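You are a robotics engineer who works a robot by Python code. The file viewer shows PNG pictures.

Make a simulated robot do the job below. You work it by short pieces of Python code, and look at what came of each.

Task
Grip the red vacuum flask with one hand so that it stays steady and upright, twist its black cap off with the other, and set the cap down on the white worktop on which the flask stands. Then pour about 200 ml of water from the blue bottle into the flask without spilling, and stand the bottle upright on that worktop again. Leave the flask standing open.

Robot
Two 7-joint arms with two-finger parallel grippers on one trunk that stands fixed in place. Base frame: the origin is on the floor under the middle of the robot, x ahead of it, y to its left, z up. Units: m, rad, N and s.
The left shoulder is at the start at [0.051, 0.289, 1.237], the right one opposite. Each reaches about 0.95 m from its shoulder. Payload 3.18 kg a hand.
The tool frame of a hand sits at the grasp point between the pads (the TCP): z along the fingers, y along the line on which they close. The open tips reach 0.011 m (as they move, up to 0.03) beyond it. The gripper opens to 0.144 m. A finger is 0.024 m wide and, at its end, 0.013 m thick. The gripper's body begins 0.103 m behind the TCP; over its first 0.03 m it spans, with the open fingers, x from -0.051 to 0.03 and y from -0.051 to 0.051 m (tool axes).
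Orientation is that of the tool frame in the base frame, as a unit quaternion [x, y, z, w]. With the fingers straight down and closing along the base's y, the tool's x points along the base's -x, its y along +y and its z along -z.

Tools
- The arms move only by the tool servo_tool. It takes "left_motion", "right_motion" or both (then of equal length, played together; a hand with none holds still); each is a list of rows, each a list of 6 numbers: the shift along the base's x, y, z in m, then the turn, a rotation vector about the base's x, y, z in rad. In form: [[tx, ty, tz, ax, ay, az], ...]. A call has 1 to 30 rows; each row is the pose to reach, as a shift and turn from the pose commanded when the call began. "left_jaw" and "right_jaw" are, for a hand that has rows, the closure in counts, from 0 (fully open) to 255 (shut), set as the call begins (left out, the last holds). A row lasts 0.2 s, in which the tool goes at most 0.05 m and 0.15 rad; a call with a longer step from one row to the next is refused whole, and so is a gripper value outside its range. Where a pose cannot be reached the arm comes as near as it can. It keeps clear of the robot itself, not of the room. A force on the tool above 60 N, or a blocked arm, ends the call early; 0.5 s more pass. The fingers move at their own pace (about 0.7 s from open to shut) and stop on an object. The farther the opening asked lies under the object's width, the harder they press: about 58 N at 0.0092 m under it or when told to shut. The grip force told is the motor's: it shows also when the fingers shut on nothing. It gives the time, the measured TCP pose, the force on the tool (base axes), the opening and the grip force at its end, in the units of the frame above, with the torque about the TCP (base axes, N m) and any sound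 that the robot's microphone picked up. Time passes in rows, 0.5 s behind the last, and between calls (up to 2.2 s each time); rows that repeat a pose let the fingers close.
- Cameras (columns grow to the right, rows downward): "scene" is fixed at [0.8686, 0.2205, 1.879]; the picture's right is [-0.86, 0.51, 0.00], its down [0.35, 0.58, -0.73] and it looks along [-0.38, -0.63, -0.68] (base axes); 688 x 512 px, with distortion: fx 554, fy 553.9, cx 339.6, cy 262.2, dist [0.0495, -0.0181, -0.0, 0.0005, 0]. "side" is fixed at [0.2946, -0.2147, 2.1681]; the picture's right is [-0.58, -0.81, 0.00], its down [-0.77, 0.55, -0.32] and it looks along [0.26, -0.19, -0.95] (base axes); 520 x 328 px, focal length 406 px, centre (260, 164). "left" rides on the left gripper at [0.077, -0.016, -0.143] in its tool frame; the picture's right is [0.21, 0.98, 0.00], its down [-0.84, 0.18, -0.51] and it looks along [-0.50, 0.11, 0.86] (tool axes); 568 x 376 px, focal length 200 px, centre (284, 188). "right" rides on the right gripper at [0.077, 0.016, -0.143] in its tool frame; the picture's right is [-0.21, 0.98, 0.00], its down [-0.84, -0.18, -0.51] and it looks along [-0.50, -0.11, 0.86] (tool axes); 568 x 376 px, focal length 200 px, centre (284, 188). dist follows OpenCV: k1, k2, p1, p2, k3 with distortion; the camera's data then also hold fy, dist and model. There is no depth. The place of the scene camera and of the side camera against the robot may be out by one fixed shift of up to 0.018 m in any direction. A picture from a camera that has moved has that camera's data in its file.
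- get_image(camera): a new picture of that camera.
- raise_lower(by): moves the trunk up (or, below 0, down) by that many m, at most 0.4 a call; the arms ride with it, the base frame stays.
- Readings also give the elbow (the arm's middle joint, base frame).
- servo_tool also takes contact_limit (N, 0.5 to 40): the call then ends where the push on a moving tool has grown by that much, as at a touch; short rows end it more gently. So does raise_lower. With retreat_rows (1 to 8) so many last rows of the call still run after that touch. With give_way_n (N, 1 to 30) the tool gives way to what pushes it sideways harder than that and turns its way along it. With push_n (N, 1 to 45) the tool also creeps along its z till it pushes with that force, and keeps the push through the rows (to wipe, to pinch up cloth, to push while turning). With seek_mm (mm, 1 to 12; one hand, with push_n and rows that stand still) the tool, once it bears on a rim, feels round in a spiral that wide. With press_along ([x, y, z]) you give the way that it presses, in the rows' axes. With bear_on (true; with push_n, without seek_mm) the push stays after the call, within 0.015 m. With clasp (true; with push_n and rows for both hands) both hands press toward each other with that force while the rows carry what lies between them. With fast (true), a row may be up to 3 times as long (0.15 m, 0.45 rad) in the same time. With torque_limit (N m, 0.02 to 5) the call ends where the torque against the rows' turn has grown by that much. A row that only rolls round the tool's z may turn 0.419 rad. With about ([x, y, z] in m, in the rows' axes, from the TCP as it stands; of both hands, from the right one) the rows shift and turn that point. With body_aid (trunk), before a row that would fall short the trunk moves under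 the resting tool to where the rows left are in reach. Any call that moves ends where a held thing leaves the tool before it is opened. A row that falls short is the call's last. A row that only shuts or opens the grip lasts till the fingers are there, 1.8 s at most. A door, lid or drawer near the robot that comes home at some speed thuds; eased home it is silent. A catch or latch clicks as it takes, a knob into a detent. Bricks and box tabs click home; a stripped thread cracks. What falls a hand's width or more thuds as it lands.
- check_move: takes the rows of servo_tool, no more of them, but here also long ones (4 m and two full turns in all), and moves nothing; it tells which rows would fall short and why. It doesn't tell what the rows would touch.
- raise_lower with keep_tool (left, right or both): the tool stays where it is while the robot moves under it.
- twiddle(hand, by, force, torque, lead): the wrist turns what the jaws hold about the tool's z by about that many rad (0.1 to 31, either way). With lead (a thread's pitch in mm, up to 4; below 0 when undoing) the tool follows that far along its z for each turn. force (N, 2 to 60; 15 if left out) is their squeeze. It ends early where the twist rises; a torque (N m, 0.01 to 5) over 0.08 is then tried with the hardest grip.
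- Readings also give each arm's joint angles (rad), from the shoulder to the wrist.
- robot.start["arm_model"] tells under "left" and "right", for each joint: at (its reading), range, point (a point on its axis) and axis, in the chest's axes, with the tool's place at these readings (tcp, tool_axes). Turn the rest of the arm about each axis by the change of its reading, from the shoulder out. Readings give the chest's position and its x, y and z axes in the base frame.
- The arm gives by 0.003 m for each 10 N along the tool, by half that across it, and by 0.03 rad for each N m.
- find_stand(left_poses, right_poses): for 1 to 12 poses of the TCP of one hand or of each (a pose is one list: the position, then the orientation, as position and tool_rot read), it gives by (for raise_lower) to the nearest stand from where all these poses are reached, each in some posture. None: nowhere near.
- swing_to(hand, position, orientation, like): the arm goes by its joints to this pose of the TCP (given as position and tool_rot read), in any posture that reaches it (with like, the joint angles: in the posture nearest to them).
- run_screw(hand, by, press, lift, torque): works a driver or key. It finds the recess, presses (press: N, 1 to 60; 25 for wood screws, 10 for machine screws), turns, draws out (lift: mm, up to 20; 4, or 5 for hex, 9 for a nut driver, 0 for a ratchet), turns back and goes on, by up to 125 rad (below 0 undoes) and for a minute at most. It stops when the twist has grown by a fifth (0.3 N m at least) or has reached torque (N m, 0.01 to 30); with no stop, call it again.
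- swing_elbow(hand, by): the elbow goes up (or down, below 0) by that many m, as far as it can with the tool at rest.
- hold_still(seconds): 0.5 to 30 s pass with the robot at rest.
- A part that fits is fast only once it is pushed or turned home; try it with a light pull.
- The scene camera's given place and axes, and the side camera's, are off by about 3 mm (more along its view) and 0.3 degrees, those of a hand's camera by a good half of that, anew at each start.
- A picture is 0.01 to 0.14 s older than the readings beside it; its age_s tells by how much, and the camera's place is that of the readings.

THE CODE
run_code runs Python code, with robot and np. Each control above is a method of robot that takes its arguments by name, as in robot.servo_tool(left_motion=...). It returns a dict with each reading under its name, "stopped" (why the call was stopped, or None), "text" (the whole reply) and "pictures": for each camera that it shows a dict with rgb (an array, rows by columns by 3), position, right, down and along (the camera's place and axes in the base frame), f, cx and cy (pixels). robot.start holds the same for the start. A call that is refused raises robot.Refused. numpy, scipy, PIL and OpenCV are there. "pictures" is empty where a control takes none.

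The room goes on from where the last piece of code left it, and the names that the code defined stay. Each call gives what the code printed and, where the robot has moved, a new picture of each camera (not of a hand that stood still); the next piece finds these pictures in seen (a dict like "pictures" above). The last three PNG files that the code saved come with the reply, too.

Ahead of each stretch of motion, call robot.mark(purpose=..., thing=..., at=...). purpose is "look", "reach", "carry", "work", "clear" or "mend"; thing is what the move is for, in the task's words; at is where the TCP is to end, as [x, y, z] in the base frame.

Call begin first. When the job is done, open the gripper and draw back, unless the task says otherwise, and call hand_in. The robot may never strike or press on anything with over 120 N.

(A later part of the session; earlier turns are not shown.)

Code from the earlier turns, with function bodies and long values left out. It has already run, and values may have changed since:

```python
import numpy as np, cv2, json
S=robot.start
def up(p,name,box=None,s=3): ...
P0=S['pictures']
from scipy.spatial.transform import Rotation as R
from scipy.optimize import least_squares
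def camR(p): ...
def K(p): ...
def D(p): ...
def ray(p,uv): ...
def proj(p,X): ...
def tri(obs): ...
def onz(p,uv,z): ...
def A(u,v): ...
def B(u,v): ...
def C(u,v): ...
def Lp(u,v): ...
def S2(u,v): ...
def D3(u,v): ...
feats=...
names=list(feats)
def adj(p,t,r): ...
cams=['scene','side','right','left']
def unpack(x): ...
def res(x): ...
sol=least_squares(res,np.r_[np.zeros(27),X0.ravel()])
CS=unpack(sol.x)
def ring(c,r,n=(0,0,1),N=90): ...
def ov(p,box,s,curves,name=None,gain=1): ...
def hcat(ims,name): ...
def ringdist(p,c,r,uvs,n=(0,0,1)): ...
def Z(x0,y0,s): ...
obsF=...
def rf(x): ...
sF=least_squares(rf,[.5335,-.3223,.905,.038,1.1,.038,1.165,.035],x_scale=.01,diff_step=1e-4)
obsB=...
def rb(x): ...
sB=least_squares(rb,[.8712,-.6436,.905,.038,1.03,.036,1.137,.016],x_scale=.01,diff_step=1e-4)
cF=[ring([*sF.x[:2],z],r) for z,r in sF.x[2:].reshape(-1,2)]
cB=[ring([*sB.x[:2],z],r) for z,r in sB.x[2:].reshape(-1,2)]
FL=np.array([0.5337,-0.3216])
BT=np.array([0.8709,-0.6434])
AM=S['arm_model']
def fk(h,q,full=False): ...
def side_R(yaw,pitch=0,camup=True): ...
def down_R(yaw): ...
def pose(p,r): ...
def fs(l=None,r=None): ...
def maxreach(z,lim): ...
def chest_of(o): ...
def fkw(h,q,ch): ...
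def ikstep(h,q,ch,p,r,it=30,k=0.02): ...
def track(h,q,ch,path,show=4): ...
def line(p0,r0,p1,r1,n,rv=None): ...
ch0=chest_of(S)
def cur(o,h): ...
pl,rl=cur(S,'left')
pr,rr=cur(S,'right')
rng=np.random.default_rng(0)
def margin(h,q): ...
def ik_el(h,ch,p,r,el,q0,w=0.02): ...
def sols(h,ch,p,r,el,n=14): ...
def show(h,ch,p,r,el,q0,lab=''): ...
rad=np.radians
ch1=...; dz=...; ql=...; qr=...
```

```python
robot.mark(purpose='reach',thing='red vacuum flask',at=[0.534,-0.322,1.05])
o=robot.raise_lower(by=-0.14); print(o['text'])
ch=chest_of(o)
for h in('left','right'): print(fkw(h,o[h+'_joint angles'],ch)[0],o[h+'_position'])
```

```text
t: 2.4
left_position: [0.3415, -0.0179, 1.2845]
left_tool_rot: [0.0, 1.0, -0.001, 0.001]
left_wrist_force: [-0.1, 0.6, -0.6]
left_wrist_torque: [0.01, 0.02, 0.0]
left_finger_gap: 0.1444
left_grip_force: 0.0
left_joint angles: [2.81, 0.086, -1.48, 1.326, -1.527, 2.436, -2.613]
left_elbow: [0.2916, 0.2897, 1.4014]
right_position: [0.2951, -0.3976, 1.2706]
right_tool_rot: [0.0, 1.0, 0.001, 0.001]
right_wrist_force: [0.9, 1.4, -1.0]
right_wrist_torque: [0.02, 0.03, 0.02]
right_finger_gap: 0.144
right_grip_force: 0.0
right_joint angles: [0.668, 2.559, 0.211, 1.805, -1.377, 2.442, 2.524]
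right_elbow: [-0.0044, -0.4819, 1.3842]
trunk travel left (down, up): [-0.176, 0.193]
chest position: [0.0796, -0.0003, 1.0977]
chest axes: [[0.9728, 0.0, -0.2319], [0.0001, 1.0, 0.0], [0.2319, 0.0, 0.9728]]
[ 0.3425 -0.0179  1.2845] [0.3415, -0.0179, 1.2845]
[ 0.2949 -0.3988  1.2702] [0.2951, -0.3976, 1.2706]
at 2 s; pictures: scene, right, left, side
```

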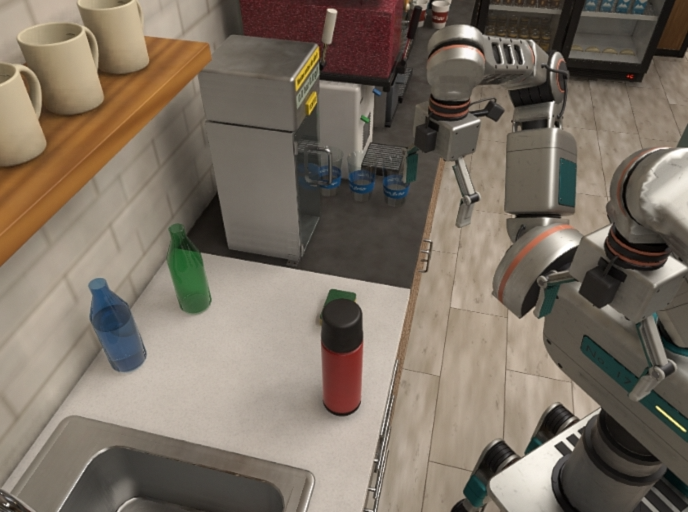

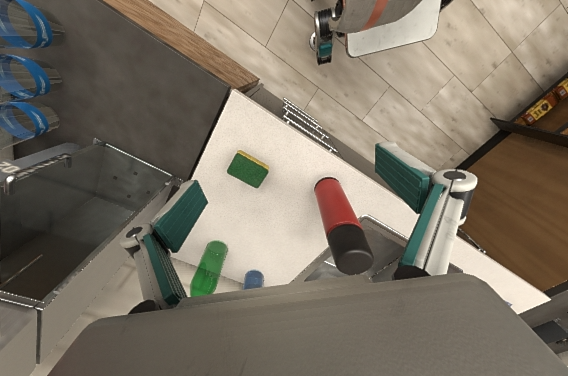

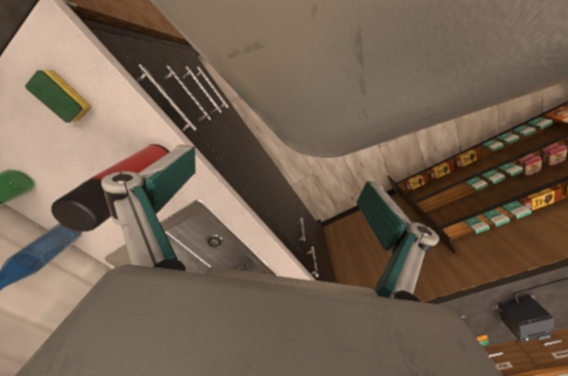

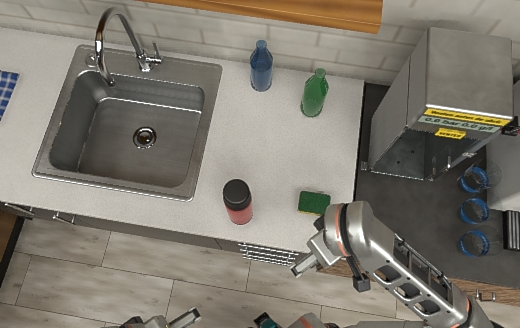

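```python
P1=dict(seen)
CMD={h:cur(o,h) for h in('left','right')}
def rows_of(h,path):
    p0,r0=CMD[h]; out=[]; prev=np.zeros(3)
    for p,r in path:
        rv=(r*r0.inv()).as_rotvec(); a=np.linalg.norm(rv)
        if a>1e-6:
            c=[rv/a*(a+2*np.pi*k) for k in(-2,-1,0,1)]; rv=min(c,key=lambda v:np.linalg.norm(v-prev))
        prev=rv; out.append([float(v) for v in np.r_[p-p0,rv]])
    return out
def steps(h,path):
    pp=[CMD[h]]+list(path)
    return max(np.linalg.norm(a[0]-b[0]) for a,b in zip(pp,pp[1:])),max((a[1]*b[1].inv()).magnitude() for a,b in zip(pp,pp[1:]))
def ease(n,a=0.25):
    t=np.linspace(0,1,2001); v=np.minimum(1,np.minimum(t,1-t)/a); s=np.cumsum(v); s=(s-s[0])/(s[-1]-s[0])
    return np.interp(np.linspace(0,1,n+1)[1:],t,s)
def jpath(h,q0,q1,n,p1,r1,a=.25):
    q0=np.array(q0);q1=np.array(q1); out=[]
    Pa,Ta=fkw(h,q0,ch)[:2]; Pb,Tb=fkw(h,q1,ch)[:2]
    da=CMD[h][0]-Pa; db=p1-Pb; ea=(CMD[h][1]*R.from_matrix(Ta).inv()).as_rotvec(); eb=(r1*R.from_matrix(Tb).inv()).as_rotvec()
    for s in ease(n,a):
        P,T=fkw(h,q0+(q1-q0)*s,ch)[:2]; out.append((P+da*(1-s)+db*s,R.from_rotvec(ea*(1-s)+eb*s)*R.from_matrix(T)))
    return out
def eline(p0,r0,p1,r1,n,rv=None,a=.3):
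    if rv is None: rv=(r1*r0.inv()).as_rotvec()
    return [(np.array(p0)+(np.array(p1)-p0)*s,R.from_rotvec(np.array(rv)*s)*r0) for s in ease(n,a)]
def kwargs(left,right):
    kw={}
    if left is not None: kw['left_motion']=rows_of('left',left)
    if right is not None: kw['right_motion']=rows_of('right',right)
    return kw
def chk(left=None,right=None):
    for h,p in(('left',left),('right',right)):
        if p is not None: print(h,len(p),'steps',np.round(steps(h,p),3))
    c=robot.check_move(**kwargs(left,right)); print(c['text']); return c
def go(left=None,right=None,quiet=False,**kw):
    global o,ch
    o=robot.servo_tool(**kwargs(left,right),**kw); ch=chest_of(o)
    for h,p in(('left',left),('right',right)):
        if p is not None: CMD[h]=p[-1] if not o['stopped'] else cur(o,h)
    if not quiet: print(o['text'])
    return o
rL=side_R(rad(-65)); pLpre=np.r_[FL,1.05]-rL.apply([0,0,.085])
qLpre=show('left',ch,pLpre,rL,[.48,.27,1.1],[1.7,-.1,-1.7,1.7,0,-.9,-1],'Lpre')
LP=jpath('left',o['left_joint angles'],qLpre,26,pLpre,rL,.2)
for p,r in LP[::2]: print(p.round(3),r.as_matrix()[:,2].round(2),r.as_matrix()[:,0].round(2))
rC=down_R(0.35); pRpre=np.r_[FL,1.225]
RP=eline(*CMD['right'],pRpre,rC,26)
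c=chk(LP,RP); print(c.keys())
track('left',o['left_joint angles'],ch,LP);track('right',o['right_joint angles'],ch,RP,8);
```

```text
Lpre [ 1.85  0.14 -1.74  2.02  0.03 -0.89 -1.1 ] e0.0000 m0.49 el [0.46 0.31 1.11] wr [ 0.39 -0.02  1.05]
[ 0.343 -0.019  1.282] [ 0.   -0.01 -1.  ] [-1.  0. -0.]
[ 0.357 -0.032  1.266] [ 0.   -0.05 -1.  ] [-1.    0.03 -0.  ]
[ 0.377 -0.062  1.233] [-0.02 -0.14 -0.99] [-1.    0.07  0.01]
[ 0.389 -0.106  1.195] [-0.08 -0.3  -0.95] [-0.99  0.09  0.05]
[ 0.389 -0.153  1.166] [-0.16 -0.47 -0.87] [-0.99  0.08  0.14]
[ 0.384 -0.196  1.148] [-0.24 -0.64 -0.74] [-0.96  0.05  0.26]
[ 0.381 -0.233  1.14 ] [-0.28 -0.78 -0.56] [-0.91  0.02  0.42]
[ 0.387 -0.261  1.138] [-0.26 -0.89 -0.37] [-0.8  -0.02  0.6 ]
[ 0.405 -0.277  1.134] [-0.16 -0.97 -0.19] [-0.65 -0.04  0.76]
[ 0.432 -0.281  1.122] [-0.01 -1.   -0.06] [-0.45 -0.05  0.89]
[ 0.463 -0.272  1.097] [ 0.18 -0.98  0.01] [-0.24 -0.04  0.97]
[ 0.487 -0.256  1.069] [ 0.34 -0.94  0.01] [-0.08 -0.02  1.  ]
[ 0.497 -0.246  1.052] [ 0.41 -0.91  0.  ] [-0.01 -0.    1.  ]
left 26 steps [0.03  0.156]
right 26 steps [0.014 0.019]
left hand would fall short: row 23, 24, 25, 26 (row 23: the arm would meet the robot's body; short by 0.01 m and 0.052 rad; another posture of the arm reaches the last pose; with body_aid the robot looks for a place from which the rows are in reach)
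dict_keys(['stopped', 'text', 'left hand would fall short', 'pictures'])
l 3 [ 2.66  0.08 -1.39  1.38 -1.54  2.27 -2.48] e0.000 el [0.33 0.29 1.37] wr [ 0.37 -0.02  1.5 ]
l 7 [ 2.32  0.06 -1.24  1.51 -1.53  1.83 -2.14] e0.000 el [0.41 0.28 1.28] wr [ 0.42 -0.03  1.41]
l 11 [ 1.97  0.03 -1.14  1.64 -1.55  1.35 -1.71] e0.000 el [0.46 0.27 1.17] wr [ 0.45 -0.04  1.31]
l 15 [ 1.68  0.02 -1.13  1.78 -1.72  0.86 -1.12] e0.000 el [0.46 0.27 1.06] wr [ 0.45 -0.04  1.21]
l 19 [ 1.37  0.02 -1.12  1.91 -2.45  0.68 -0.19] e0.000 el [0.44 0.27 0.95] wr [ 0.43 -0.03  1.12]
l 22 [ 1.   -0.08 -0.97  2.   -2.86  0.93 -0.04] e0.023 el [0.36 0.23 0.85] wr [ 0.4  -0.02  1.07]
l 23 [ 0.92 -0.11 -0.94  2.02 -2.86  0.99 -0.06] e0.047 el [0.34 0.22 0.83] wr [ 0.4  -0.02  1.06]
l 24 [ 0.9  -0.11 -0.94  2.03 -2.86  1.   -0.02] e0.062 el [0.34 0.22 0.82] wr [ 0.39 -0.01  1.05]
l 25 [ 0.91 -0.1  -0.94  2.03 -2.86  1.01  0.  ] e0.068 el [0.34 0.23 0.82] wr [ 0.39 -0.01  1.05]
r 7 [ 0.47  2.48  0.39  1.76 -1.39  2.37  2.62] e0.000 el [ 0.06 -0.5   1.39] wr [ 0.35 -0.38  1.51]
r 15 [ 0.12  2.53  0.59  1.58 -1.38  2.23  2.61] e0.000 el [ 0.16 -0.49  1.39] wr [ 0.45 -0.35  1.49]
r 23 [-0.16  2.57  0.8   1.39 -1.51  2.26  2.51] e0.000 el [ 0.24 -0.47  1.38] wr [ 0.53 -0.32  1.48]
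r 25 [-0.18  2.56  0.82  1.38 -1.53  2.27  2.51] e0.000 el [ 0.25 -0.47  1.37] wr [ 0.53 -0.32  1.48]
at 2 s; pictures: scene, side
```

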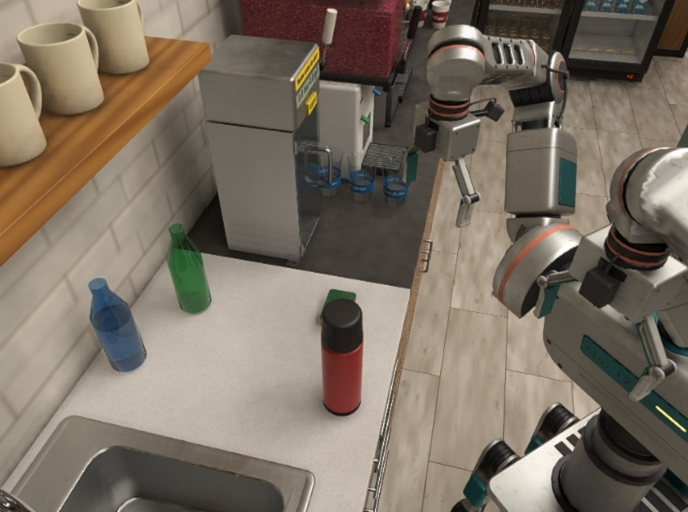

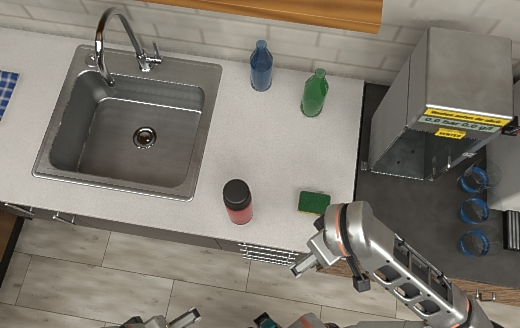

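```python
def handpts(h,gap=.144):
    pts=[]
    for s in(-1,1):
        for x in(-.013,.013):
            for z,y in((.03,gap/2),(.03,gap/2+.014),(-.02,gap/2+.02),(-.05,gap/2+.032),(-.08,.07)): pts.append([x,s*y,z])
        for x in(-.051,.03):
            for z in(-.103,-.15): pts.append([x,s*.051,z])
        for z in(-.13,-.17): pts.append([.105,(.016 if h=='right' else -.016)+s*.025,z])
    return np.array(pts)
def clr_cyl(X,c,r,top):
    d=np.linalg.norm(X[:,:2]-c,axis=1)-r; v=X[:,2]-top
    return np.where((d>0)&(v>0),np.hypot(d,v),np.maximum(d,v)).min()
rL=side_R(rad(-68))
for back in(.11,.13):
    pLpre=np.r_[FL,1.05]-rL.apply([0,0,back])
    qLpre=show('left',ch,pLpre,rL,[.48,.3,1.12],[1.7,-.1,-1.7,1.7,0,-.9,-1],'Lpre')
    LP=jpath('left',o['left_joint angles'],qLpre,30,pLpre,rL,.2)
    print([round(clr_cyl(p+r.apply(handpts('left')),FL,.038,1.175),3) for p,r in LP[14:]])
track('left',qLpre,ch,line(pLpre,rL,np.r_[FL,1.05],rL,8));
```

```text
Lpre [ 1.92  0.21 -1.8   2.08 -0.07 -0.81 -1.  ] e0.0000 m0.43 el [0.46 0.34 1.13] wr [0.4  0.01 1.05]
[np.float64(0.072), np.float64(0.063), np.float64(0.053), np.float64(0.041), np.float64(0.028), np.float64(0.015), np.float64(0.003), np.float64(-0.002), np.float64(0.003), np.float64(0.013), np.float64(0.026), np.float64(0.041), np.float64(0.053), np.float64(0.062), np.float64(0.068), np.float64(0.07)]
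Lpre [ 1.93  0.26 -1.81  2.14 -0.08 -0.83 -0.98] e0.0000 m0.37 el [0.46 0.35 1.13] wr [0.39 0.03 1.05]
[np.float64(0.076), np.float64(0.067), np.float64(0.057), np.float64(0.046), np.float64(0.035), np.float64(0.024), np.float64(0.015), np.float64(0.013), np.float64(0.019), np.float64(0.03), np.float64(0.043), np.float64(0.056), np.float64(0.069), np.float64(0.078), np.float64(0.083), np.float64(0.085)]
l 3 [ 1.9   0.11 -1.77  1.93 -0.07 -0.76 -1.02] e0.000 el [0.46 0.3  1.12] wr [ 0.42 -0.03  1.05]
l 7 [ 1.86 -0.04 -1.74  1.7  -0.08 -0.66 -1.07] e0.000 el [0.46 0.24 1.11] wr [ 0.44 -0.09  1.05]
at 2 s; pictures: none, as the robot has not moved
```

```python
for yaw in(-55,-62,-68):
  for back in(.14,.16,.18):
    for z in(1.05,1.08):
        rL=side_R(rad(yaw)); pLpre=np.r_[FL,z]-rL.apply([0,0,back])
        qLpre,e=ik_el('left',ch,pLpre,rL,np.array([.48,.3,1.12]),np.array([1.7,-.1,-1.7,1.7,0,-.9,-1]))
        LP=jpath('left',o['left_joint angles'],qLpre,30,pLpre,rL,.2)
        print(yaw,back,z,qLpre.round(2),'%.3f'%min(clr_cyl(p+r.apply(handpts('left')),FL,.038,1.175) for p,r in LP))
```

```text
-55 0.14 1.05 [ 1.89  0.09 -1.76  2.25  0.28 -1.42 -0.95] 0.015
-55 0.14 1.08 [ 1.88  0.11 -1.67  2.25  0.36 -1.4  -1.05] 0.020
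-55 0.16 1.05 [ 1.89  0.12 -1.77  2.31  0.29 -1.47 -0.93] 0.030
-55 0.16 1.08 [ 1.89  0.14 -1.67  2.32  0.37 -1.45 -1.03] 0.036
-55 0.18 1.05 [ 1.9   0.14 -1.78  2.38  0.3  -1.52 -0.91] 0.044
-55 0.18 1.08 [ 1.89  0.16 -1.67  2.38  0.39 -1.5  -1.01] 0.051
-62 0.14 1.05 [ 1.92  0.21 -1.8   2.22  0.1  -1.11 -0.99] 0.018
-62 0.14 1.08 [ 1.9   0.23 -1.69  2.23  0.21 -1.08 -1.12] 0.025
-62 0.16 1.05 [ 1.93  0.25 -1.81  2.29  0.1  -1.14 -0.97] 0.032
-62 0.16 1.08 [ 1.9   0.27 -1.69  2.29  0.21 -1.1  -1.1 ] 0.040
-62 0.18 1.05 [ 1.94  0.29 -1.83  2.35  0.09 -1.16 -0.96] 0.046
-62 0.18 1.08 [ 1.91  0.31 -1.7   2.36  0.21 -1.13 -1.09] 0.054
-68 0.14 1.05 [ 1.94  0.28 -1.82  2.17 -0.08 -0.84 -0.97] 0.020
-68 0.14 1.08 [ 1.91  0.31 -1.71  2.18  0.06 -0.8  -1.14] 0.027
-68 0.16 1.05 [ 1.96  0.33 -1.84  2.23 -0.1  -0.86 -0.95] 0.034
-68 0.16 1.08 [ 1.92  0.36 -1.72  2.24  0.05 -0.82 -1.12] 0.041
-68 0.18 1.05 [ 1.98  0.37 -1.87  2.29 -0.12 -0.88 -0.92] 0.047
-68 0.18 1.08 [ 1.93  0.41 -1.73  2.3   0.04 -0.82 -1.11] 0.056
at 2 s; pictures: none, as the robot has not moved
```

```python
rL=side_R(rad(-65)); pLpre=np.r_[FL,1.08]-rL.apply([0,0,.18])
qLpre=show('left',ch,pLpre,rL,[.48,.3,1.12],[1.7,-.1,-1.7,1.7,0,-.9,-1],'Lpre')
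robot.mark(purpose='reach',thing='red vacuum flask',at=[0.534,-0.322,1.05])
o=robot.swing_to(hand='left',position=pLpre.tolist(),orientation=rL.as_quat().tolist(),like=qLpre.tolist()); print(o['text'])
ch=chest_of(o); CMD['left']=(pLpre,rL)
print(cur(o,'left')[0]-pLpre,(cur(o,'left')[1]*rL.inv()).as_rotvec())
```

```text
Lpre [ 1.92  0.36 -1.72  2.33  0.13 -0.97 -1.11] e0.0001 m0.18 el [0.45 0.39 1.13] wr [0.35 0.07 1.08]
t: 8.0
left_position: [0.4584, -0.1585, 1.0801]
left_tool_rot: [0.597, -0.379, 0.595, 0.381]
left_wrist_force: [-0.3, 0.9, 0.5]
left_wrist_torque: [0.05, 0.0, 0.0]
left_finger_gap: 0.1444
left_grip_force: 0.0
left_joint angles: [1.911, 0.363, -1.695, 2.33, 0.15, -0.976, -1.134]
left_elbow: [0.4489, 0.389, 1.1233]
right_position: [0.2955, -0.3976, 1.2701]
right_tool_rot: [0.001, 1.0, 0.001, 0.0]
right_wrist_force: [-0.2, 0.2, 0.3]
right_wrist_torque: [0.02, 0.04, -0.01]
right_finger_gap: 0.1438
right_grip_force: 0.1
right_joint angles: [0.672, 2.562, 0.209, 1.801, -1.379, 2.447, 2.515]
right_elbow: [-0.0018, -0.4862, 1.3813]
trunk travel left (down, up): [-0.176, 0.193]
chest position: [0.079, 0.0004, 1.0964]
chest axes: [[0.9717, 0.0, -0.2361], [0.0, 1.0, 0.0], [0.2361, 0.0, 0.9717]]
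[ 0.0008 -0.      0.0001] [-0.0009  0.0039 -0.0007]
at 8 s; pictures: scene, left, side
```

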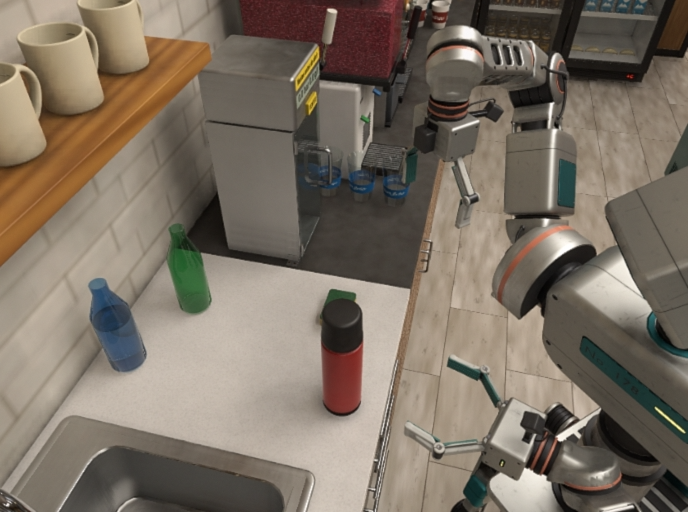

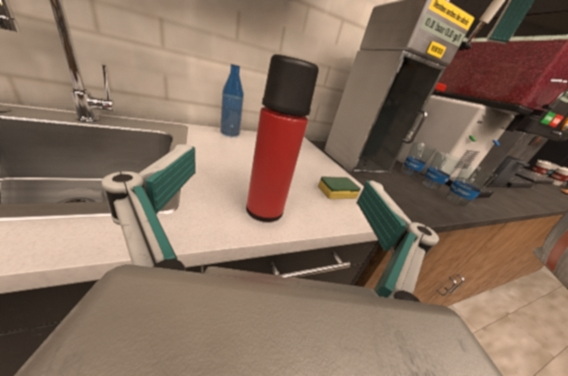

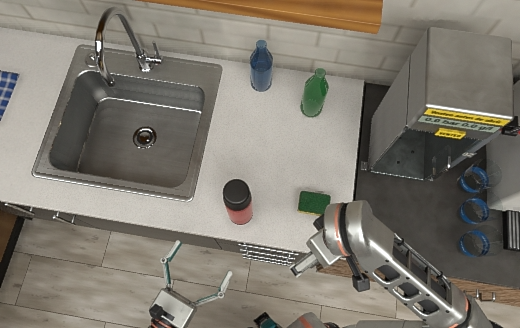

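```python
P2=dict(seen)
im1=ov(P2['left'],(205,40,335,235),5,cF+cB)
im2=ov(P1['right'],(300,165,390,285),7,cF)
hcat([im1,im2],'a.png')
def tips(o,h,gap,z=.011):
    p,r=cur(o,h); return p+r.apply([[x,s*gap/2,z] for s in(-1,1) for x in np.linspace(-.012,.012,5)])
hcat([ov(P2['left'],(140,130,220,220),8,[tips(o,'left',.1444)]),ov(P2['left'],(340,165,420,255),8,[tips(o,'left',.1444)])],'b.png')
def fixc(p,c):
    q=dict(CS[c]); q['rgb']=p['rgb']; return q
hcat([ov(fixc(P2['scene'],'scene'),(395,340,495,460),7,[tips(o,'left',.1444)]),ov(fixc(P2['scene'],'scene'),(395,135,495,240),7,[tips(o,'right',.144)])],'c.png')
```

```text
at 8 s; pictures: a.png, b.png, c.png
```

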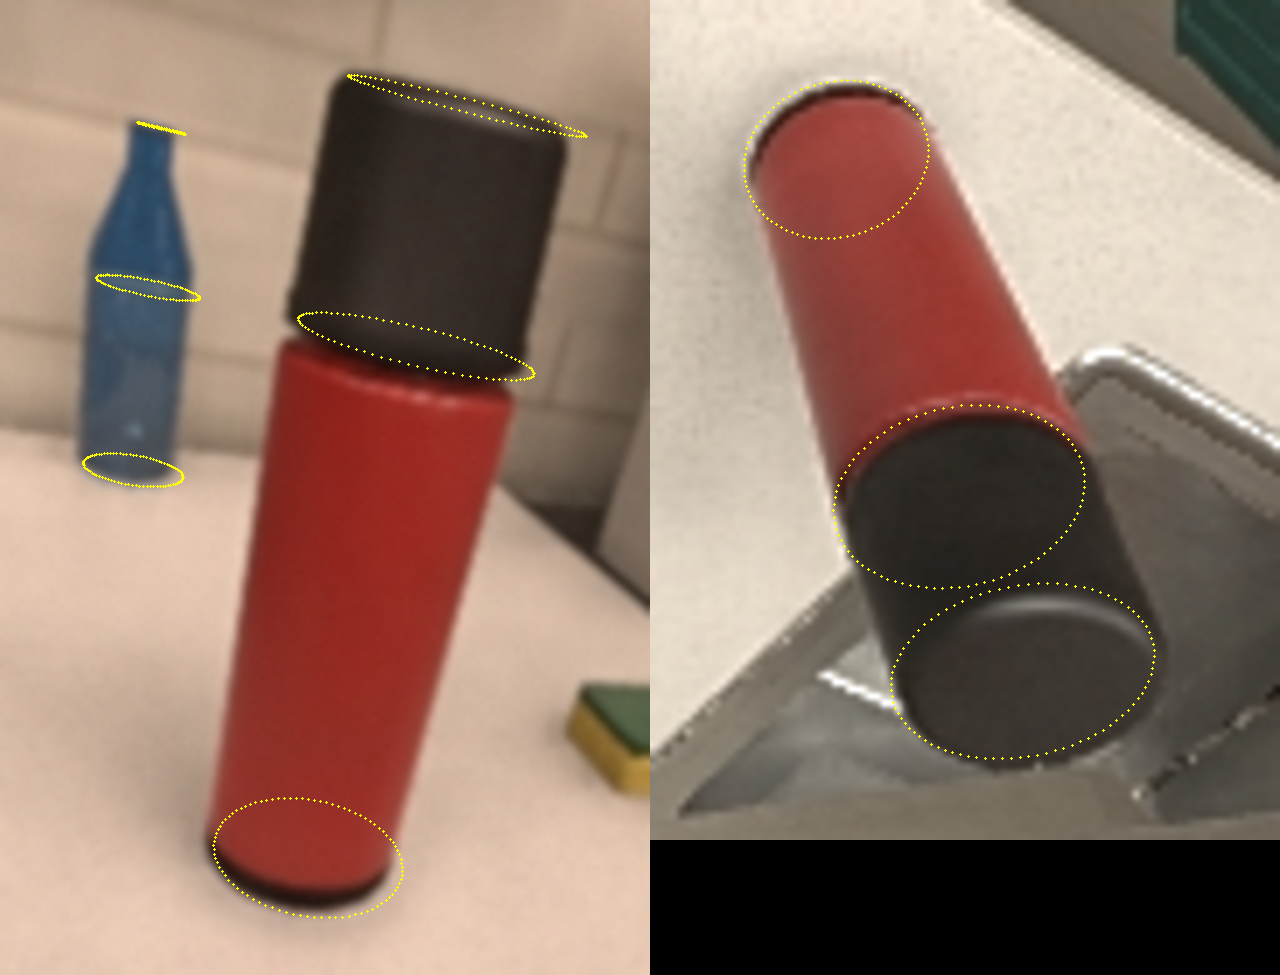

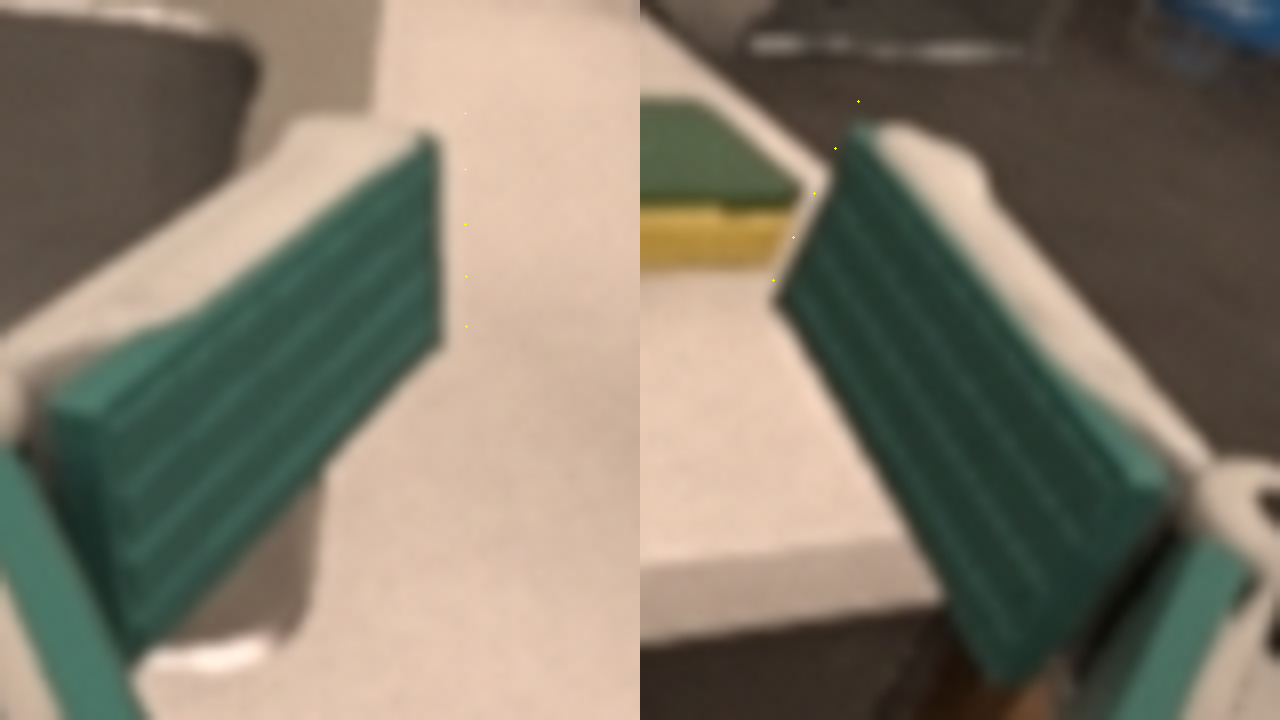

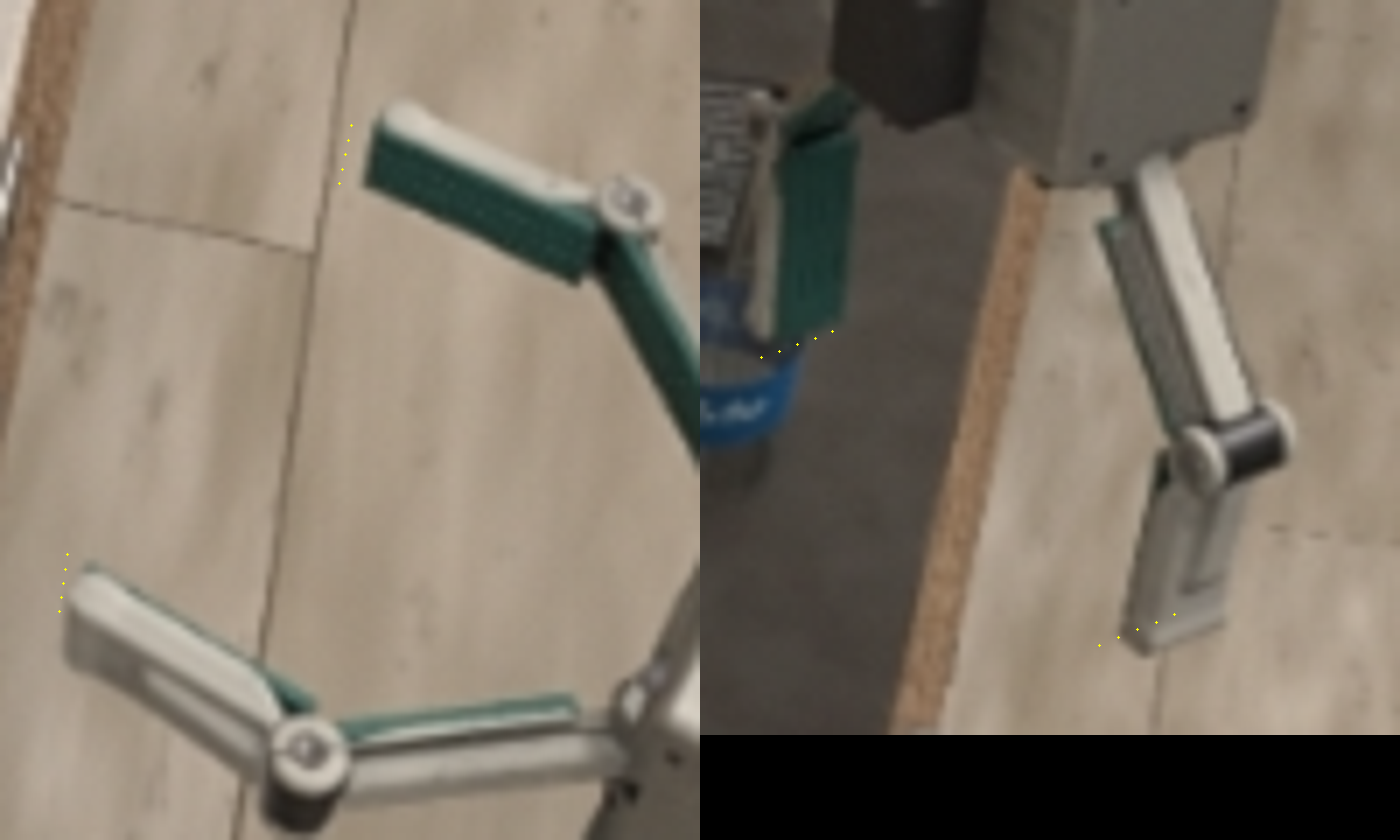

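```python
from scipy.ndimage import map_coordinates, gaussian_filter1d
def silh(p,c,r,z,s):
    v=np.array(p['position'])[:2]-c; d=np.linalg.norm(v); a=np.arctan2(v[1],v[0])+s*np.arccos(r/d)
    return np.array([c[0]+r*np.cos(a),c[1]+r*np.sin(a),z])
def edge(p,uv,n,w=4):
    t=np.arange(-w,w+.01,.1); tn=np.array([-n[1],n[0]]); prof=0
    for k in(-1,0,1):
        q=uv+t[:,None]*n+k*tn
        prof=prof+np.stack([map_coordinates(p['rgb'][...,i].astype(float),[q[:,1],q[:,0]],order=1) for i in range(3)],1)
    g=np.linalg.norm(gaussian_filter1d(prof,5,axis=0,order=1,mode='nearest'),axis=1)
    i=g.argmax(); return uv+t[i]*n,g[i]
def sil_obs(p,c,r,zs,sides=(-1,1),w=4):
    out=[]
    for s in sides:
        for z in zs:
            a_,b_=proj(p,[silh(p,c,r,z,s),silh(p,c,r,z+.01,s)]); t=(b_-a_)/np.linalg.norm(b_-a_)
            uv,g=edge(p,a_,np.array([-t[1],t[0]]),w); out.append((s,z,uv))
    return out
def sil_res(p,c,r,obs):
    out=[]
    for s,z,uv in obs:
        a_,b_=proj(p,[silh(p,c,r,z,s),silh(p,c,r,z+.01,s)]); t=(b_-a_)/np.linalg.norm(b_-a_); out.append((uv-a_)@[-t[1],t[0]])
    return np.array(out)
def cal(p,c,x=None):
    x=XC if x is None else x
    i=cams.index(c); t=x[3+6*i:6+6*i]; r=x[6+6*i:9+6*i]
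    if i>=2: M=camR(p).T; t=M@t; r=M@r
    else: t=t+x[:3]
    q=adj(p,t,r); q['cx']=p['cx']-.5; q['cy']=p['cy']-.5; return q
V={'scene':(P0['scene'],'scene'),'side':(P0['side'],'side'),'right':(P0['right'],'right'),'left':(P0['left'],'left'),
   'r1':(P1['right'],'right'),'l1':(P1['left'],'left'),'l2':(P2['left'],'left')}
f2=FL+[.0025,.001]
SF={'scene':sil_obs(CS['scene'],FL,.038,np.linspace(.94,1.08,6)),'side':sil_obs(CS['side'],FL,.038,[.96,1.,1.04]),'right':sil_obs(CS['right'],FL,.038,np.linspace(.94,1.08,5)),
    'r1':sil_obs(P1['right'],f2,.038,np.linspace(.94,1.05,5)),'l2':sil_obs(P2['left'],f2,.038,np.linspace(.93,1.09,8))}
SB={'scene':sil_obs(CS['scene'],BT,.037,[.93,.95,1.03],w=2),'l2':sil_obs(P2['left'],BT+[.005,.003],.037,[.93,.98,1.01,1.04],w=3),'right':sil_obs(CS['right'],BT,.037,[.93,.96,1.03],w=2)}
z1=Z(205,40,5); z2=Z(300-650/7,165,7)
obsF['base']=obsF['base'][:3]+[('l2',[z1(225,882),z1(270,903),z1(320,910),z1(370,897)]),('r1',[z2(770,122),z2(810,94),z2(860,85),z2(905,98)])]
obsF['capb']=obsF['capb'][:3]+[('r1',[z2(865,470),z2(920,428),z2(990,414),z2(1060,432)])]
obsB['top']=obsB['top'][:2]+[('l2',[z1(155,123)])]
z3=Z(140,130,8); z4=Z(340-80,165,8); z5=Z(395,340,7); z6=Z(295,135,7)
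oL=cur(o,'left'); oR=cur(o,'right')
TIP=[('l2',oL,(1,-1),.1444,z3(437,133)),('l2',oL,(-1,-1),.1444,z3(444,345)),('l2',oL,(1,1),.1444,z4(856,121)),('l2',oL,(-1,1),.1444,z4(772,300)),
     ('scene',oL,(1,1),.1444,z5(376,124)),('scene',oL,(-1,1),.1444,z5(363,186)),('scene',oL,(1,-1),.1444,z5(91,561)),
     ('scene',oR,(1,-1),.1438,z6(843,322)),('scene',oR,(-1,-1),.1438,z6(777,347))]
def res2(x):
    cs={k:cal(p,c,x) for k,(p,c) in V.items()}; r=[x[:3]/0.01]
    for i in range(4):
        s=1 if i<2 else .6
        r+= [x[3+6*i:6+6*i]/(0.0025*s), x[6+6*i:9+6*i]/(0.004*s)]
    F=x[27:36]; Bx=x[36:45]; tz,tw=x[45:47]; X=x[47:].reshape(-1,3)
    for n,Xi in zip(names,X):
        for c_,uv in feats[n].items(): r.append((proj(cs[c_],Xi)[0]-uv)/0.6)
    for ob,xx,SS in((obsF,F,SF),(obsB,Bx,SB)):
        for k,(z,rr_) in zip(ob,xx[2:8].reshape(-1,2)):
            for cn,uv in ob[k]: r.append(ringdist(cs[cn],[xx[0],xx[1],z],rr_,uv)/.6)
        for k,ob_ in SS.items(): r.append(sil_res(cs[k],xx[:2],xx[8],ob_)/.5)
    for k,(p,rr_),(sx,sy),g,uv in TIP: r.append((proj(cs[k],p+rr_.apply([sx*tw,sy*g/2,tz]))[0]-uv)/.6)
    return np.concatenate(r)
x0=np.r_[sol.x[:27],sF.x,.038,sB.x,.037,.008,.012,sol.x[27:]]
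def jac(f,x,h=2e-5):
    f0=f(x); return np.stack([(f(x+h*e)-f0)/h for e in np.eye(len(x))],1)
s2=least_squares(res2,x0,jac=lambda x:jac(res2,x),loss='soft_l1',max_nfev=15); XC=s2.x[:27]
print(s2.cost,len(s2.fun),XC[:3]);print(XC[3:].reshape(4,6)); print('F',s2.x[27:36]);print('B',s2.x[36:45]);print(s2.x[45:47])
print(np.sqrt(np.diag(np.linalg.inv(s2.jac.T@s2.jac)))[27:47])
cF=[ring([*s2.x[27:29],z],r) for z,r in s2.x[29:35].reshape(-1,2)]
cB=[ring([*s2.x[36:38],z],r) for z,r in s2.x[38:44].reshape(-1,2)]
hcat([ov(cal(P2['left'],'left'),(205,40,335,235),5,cF+cB),ov(cal(P1['right'],'right'),(300,165,390,285),7,cF)],'a.png')
```

```text
39.913069458240514 283 [-0.0073 -0.0037 -0.0042]
[[-0.0004 -0.0025 -0.002  -0.0005 -0.0014  0.0014]
 [ 0.      0.002   0.0016 -0.0007  0.0022  0.0002]
 [-0.0016  0.0004  0.0025 -0.0031 -0.0013  0.    ]
 [ 0.0008 -0.0013  0.0001 -0.0008  0.0004 -0.0008]]
F [ 0.5365 -0.3214  0.9133  0.0382  1.1106  0.037   1.1709  0.0332  0.0371]
B [ 0.8729 -0.6409  0.9152  0.0365  1.0436  0.0347  1.1396  0.0153  0.0361]
[0.0081 0.0118]
[0.0005 0.0008 0.0015 0.0008 0.0018 0.0007 0.0015 0.0006 0.0002 0.0016 0.0018 0.0026 0.001  0.0016 0.0005 0.0013 0.0004 0.0005 0.0008 0.0003]
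at 8 s; pictures: a.png
```

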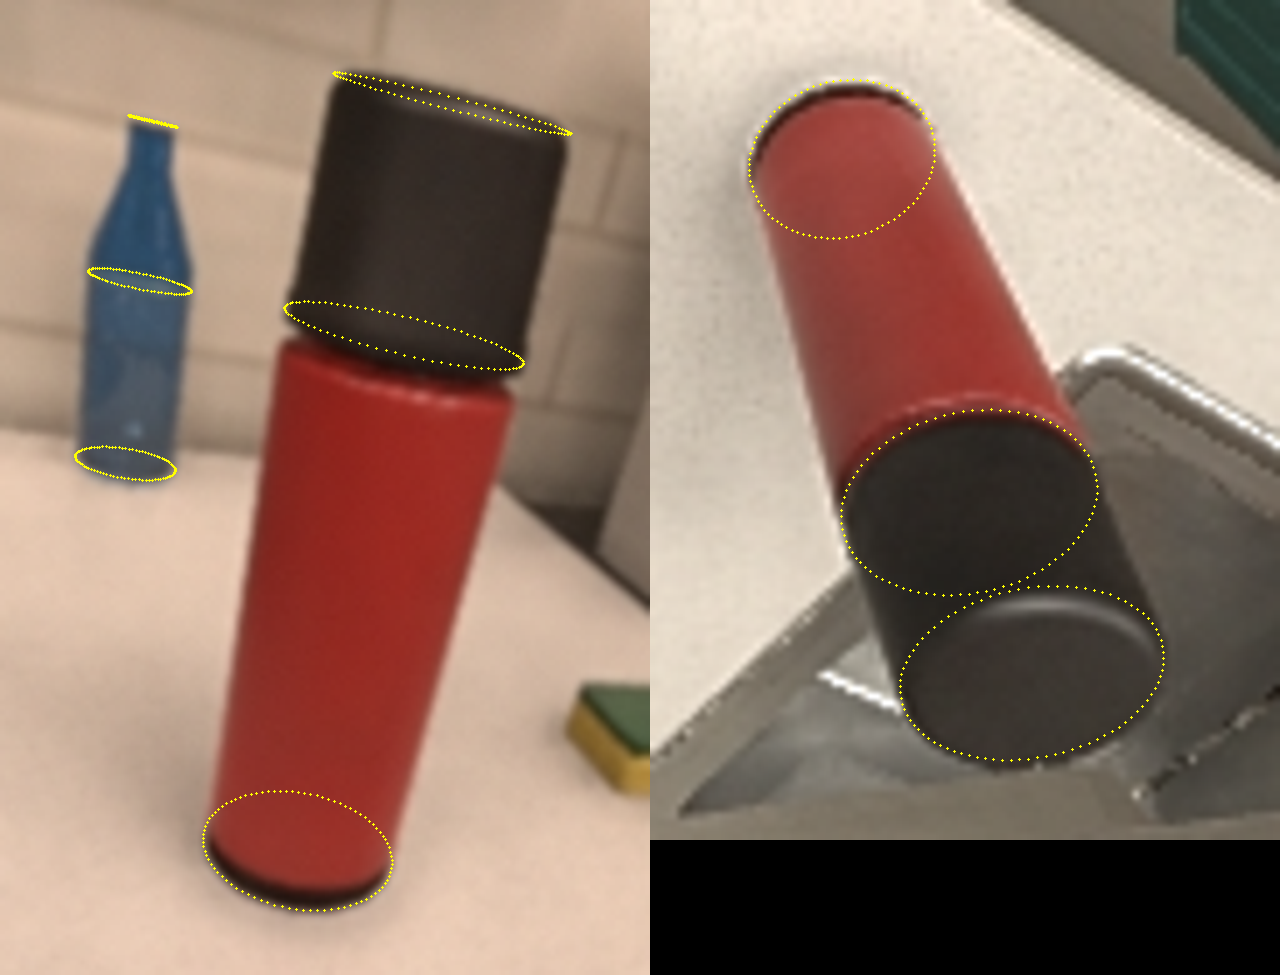

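```python
FL=s2.x[27:29].copy(); BT=s2.x[36:38].copy(); ZT=0.912
pLg=np.r_[FL,1.05]+rL.apply([0,0,.003])-np.array([.0005,0,0])
LP=eline(*CMD['left'],pLg,rL,11)
rC=down_R(0.3); RP=eline(*CMD['right'],np.r_[FL,1.215],rC,11)
chk(LP,RP);
```

```text
left 11 steps [0.024 0.   ]
right 11 steps [0.034 0.039]
every row is in reach
at 8 s; pictures: scene, side
```

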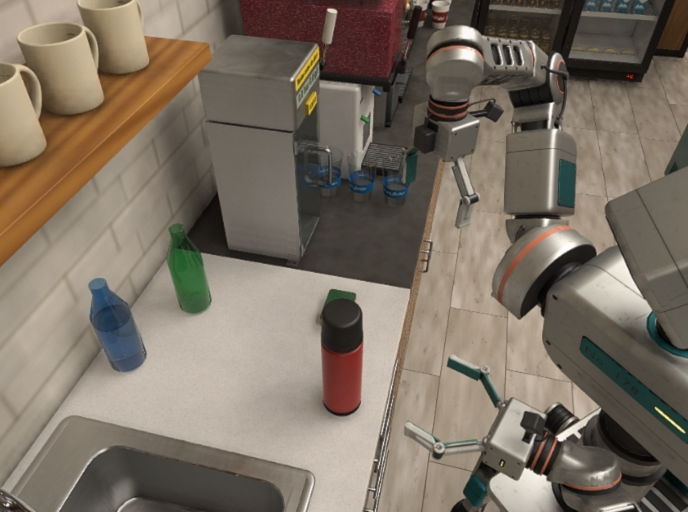

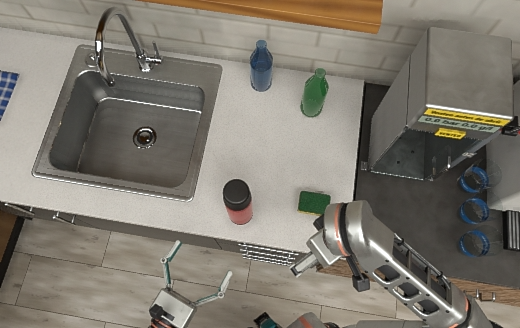

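```python
robot.mark(purpose='reach',thing='red vacuum flask',at=pLg.tolist())
go(LP,RP,left_jaw=70,right_jaw=80)
def err():
    for h in('left','right'): print(h,'err',cur(o,h)[0]-CMD[h][0],(cur(o,h)[1]*CMD[h][1].inv()).as_rotvec())
err()
def pic(c): return cal(robot.get_image(camera=c)['pictures'][c],c)
pl_=pic('left'); pr_=pic('right')
ov(pr_,(170,90,420,300),4,cF,'a.png')
ob=sil_obs(pl_,FL,.037,np.linspace(.97,1.09,6),w=7); print(sil_res(pl_,FL,.037,ob))
```

```text
t: 10.7
left_position: [0.5378, -0.3258, 1.0495]
left_tool_rot: [0.597, -0.379, 0.596, 0.38]
left_wrist_force: [-0.8, 1.1, 0.4]
left_wrist_torque: [0.01, -0.03, 0.0]
left_finger_gap: 0.1039
left_grip_force: 0.0
left_joint angles: [1.833, -0.061, -1.707, 1.693, 0.005, -0.735, -1.143]
left_elbow: [0.4589, 0.236, 1.0953]
right_position: [0.536, -0.3224, 1.216]
right_tool_rot: [-0.147, 0.989, 0.0, -0.003]
right_wrist_force: [0.7, -0.1, 0.1]
right_wrist_torque: [-0.03, 0.0, -0.02]
right_finger_gap: 0.0991
right_grip_force: 0.1
right_joint angles: [-0.22, 2.541, 0.874, 1.388, -1.59, 2.295, 2.571]
right_elbow: [0.254, -0.476, 1.3629]
left joints allow a turn about the tool's z of: [0.524, -1.92]
right joints allow a turn about the tool's z of: [0.349, -5.585]
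trunk travel left (down, up): [-0.176, 0.193]
chest position: [0.079, 0.0003, 1.0965]
chest axes: [[0.9718, 0.0, -0.2358], [0.0, 1.0, 0.0001], [0.2358, -0.0001, 0.9718]]
left err [ 0.0005 -0.0017 -0.0005] [-0.0004  0.002   0.0012]
right err [-0.0005 -0.001   0.001 ] [-0.0009  0.0059 -0.0049]
[ 1.   0.5  0.2  0.1 -0.  -0.   0.4  0.7  0.8  1.2  3.4  1.4]
at 11 s; pictures: scene, right, left, side, a.png
```

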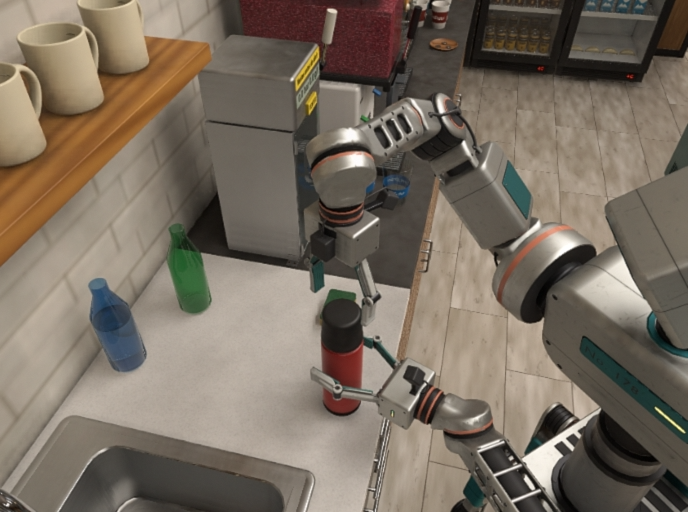

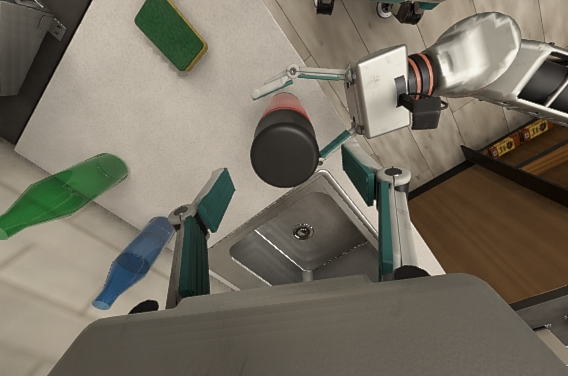

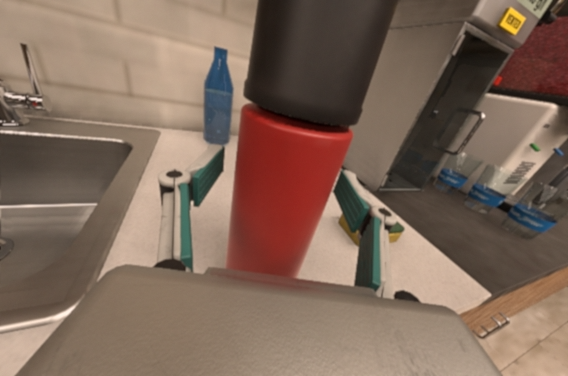

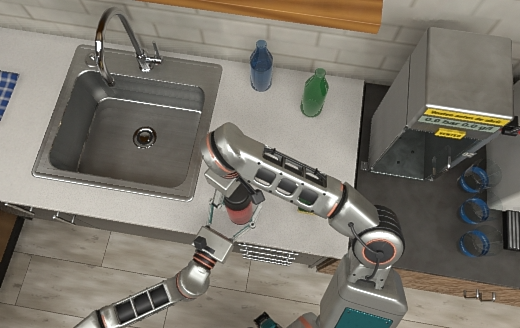

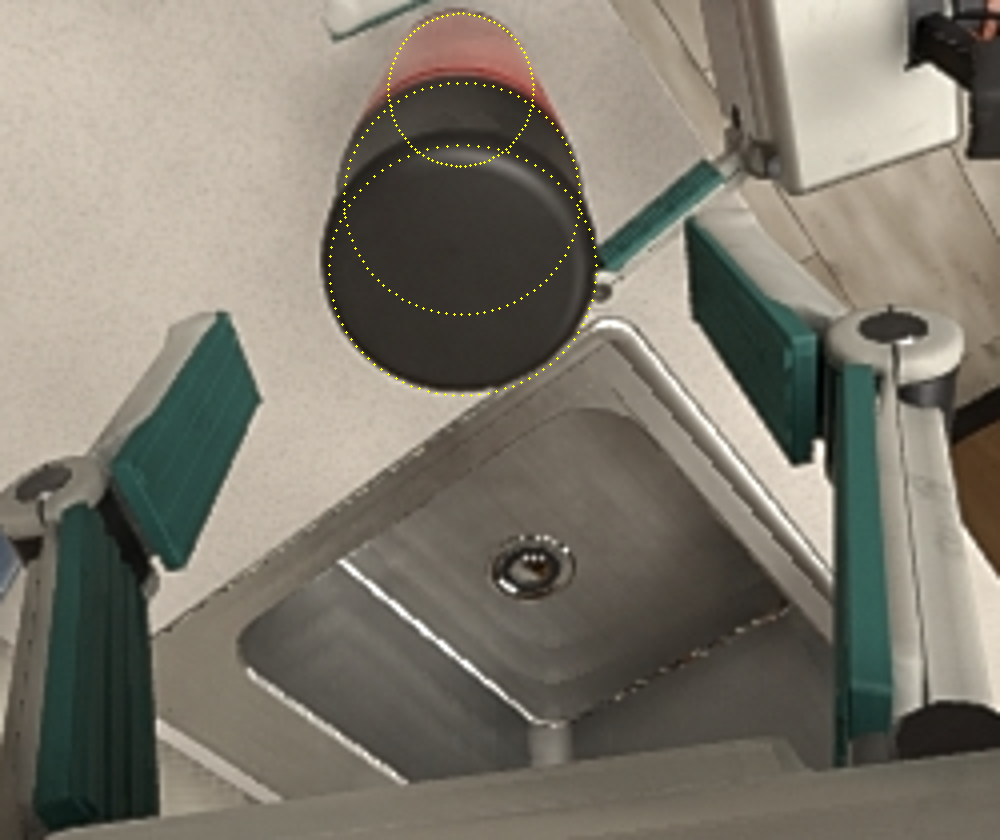

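```python
P3=dict(seen); o3=o
rC=down_R(0.3); pC=np.r_[FL,1.143]
RP=eline(*CMD['right'],pC,rC,7); LP=[CMD['left']]*7
robot.mark(purpose='reach',thing='black cap',at=pC.tolist())
go(LP,RP,left_jaw=155); err()
```

```text
t: 12.6
left_position: [0.5377, -0.3258, 1.0495]
left_tool_rot: [0.598, -0.379, 0.596, 0.379]
left_wrist_force: [0.7, 0.9, -0.1]
left_wrist_torque: [-0.02, 0.05, 0.01]
left_finger_gap: 0.0707
left_grip_force: 58.1
left_joint angles: [1.831, -0.061, -1.707, 1.691, 0.005, -0.735, -1.143]
left_elbow: [0.4589, 0.236, 1.0953]
right_position: [0.5362, -0.3219, 1.1428]
right_tool_rot: [-0.148, 0.989, -0.001, -0.003]
right_wrist_force: [0.3, 0.5, 0.3]
right_wrist_torque: [0.04, 0.0, 0.0]
right_finger_gap: 0.0991
right_grip_force: 0.0
right_joint angles: [-0.304, 2.421, 0.929, 1.6, -1.578, 2.105, 2.801]
right_elbow: [0.262, -0.5109, 1.3313]
left joints allow a turn about the tool's z of: [0.524, -1.92]
right joints allow a turn about the tool's z of: [0.175, -5.76]
trunk travel left (down, up): [-0.176, 0.193]
chest position: [0.0787, 0.0003, 1.0968]
chest axes: [[0.9721, 0.0, -0.2348], [0.0, 1.0, 0.0001], [0.2348, -0.0001, 0.9721]]
left err [ 0.0004 -0.0017 -0.0005] [0.0015 0.0024 0.0032]
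right err [-0.0003 -0.0005 -0.0002] [-0.0029  0.0056 -0.0029]
at 13 s; pictures: scene, right, left, side
```

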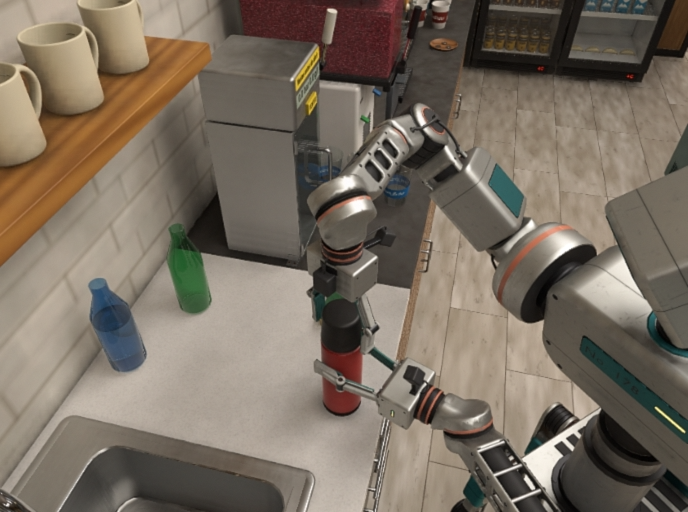

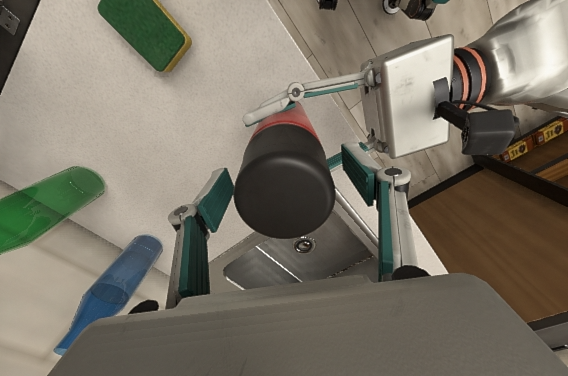

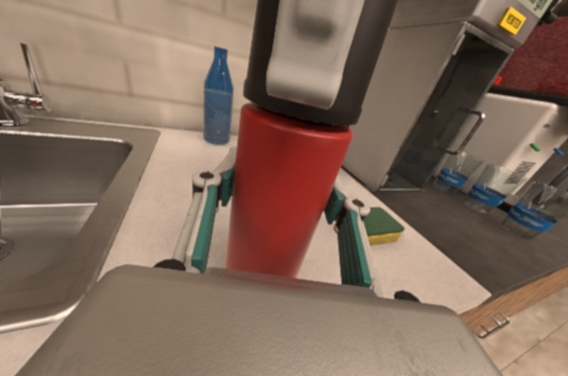

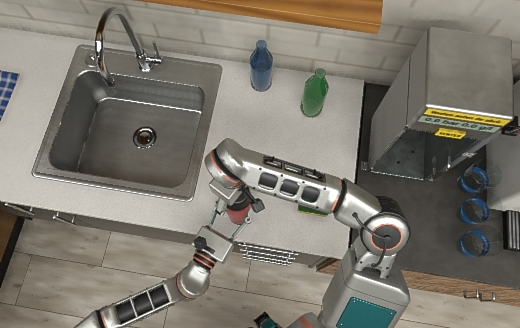

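```python
P4=dict(seen); o4=o
pr_=cal(P4['right'],'right'); pl_=cal(P4['left'],'left')
rings=[ring([*FL,z],r) for z,r in((1.168,.0345),(1.111,.037),(1.098,.037))]
hcat([ov(pr_,(190,95,385,245),5,rings+[tips(o,'right',.0991,.021)]),ov(pl_,(220,40,380,190),5,rings)],'a.png')
def roll(h,ang,n,dz=0,a=.25):
    p,r=CMD[h]; return [(p+np.array([0,0,dz*s]),R.from_rotvec([0,0,ang*s])*r) for s in ease(n,a)]
chk(None,roll('right',5.6,24));
```

```text
right 24 steps [0.    0.311]
every row is in reach
at 13 s; pictures: scene, side, a.png
```

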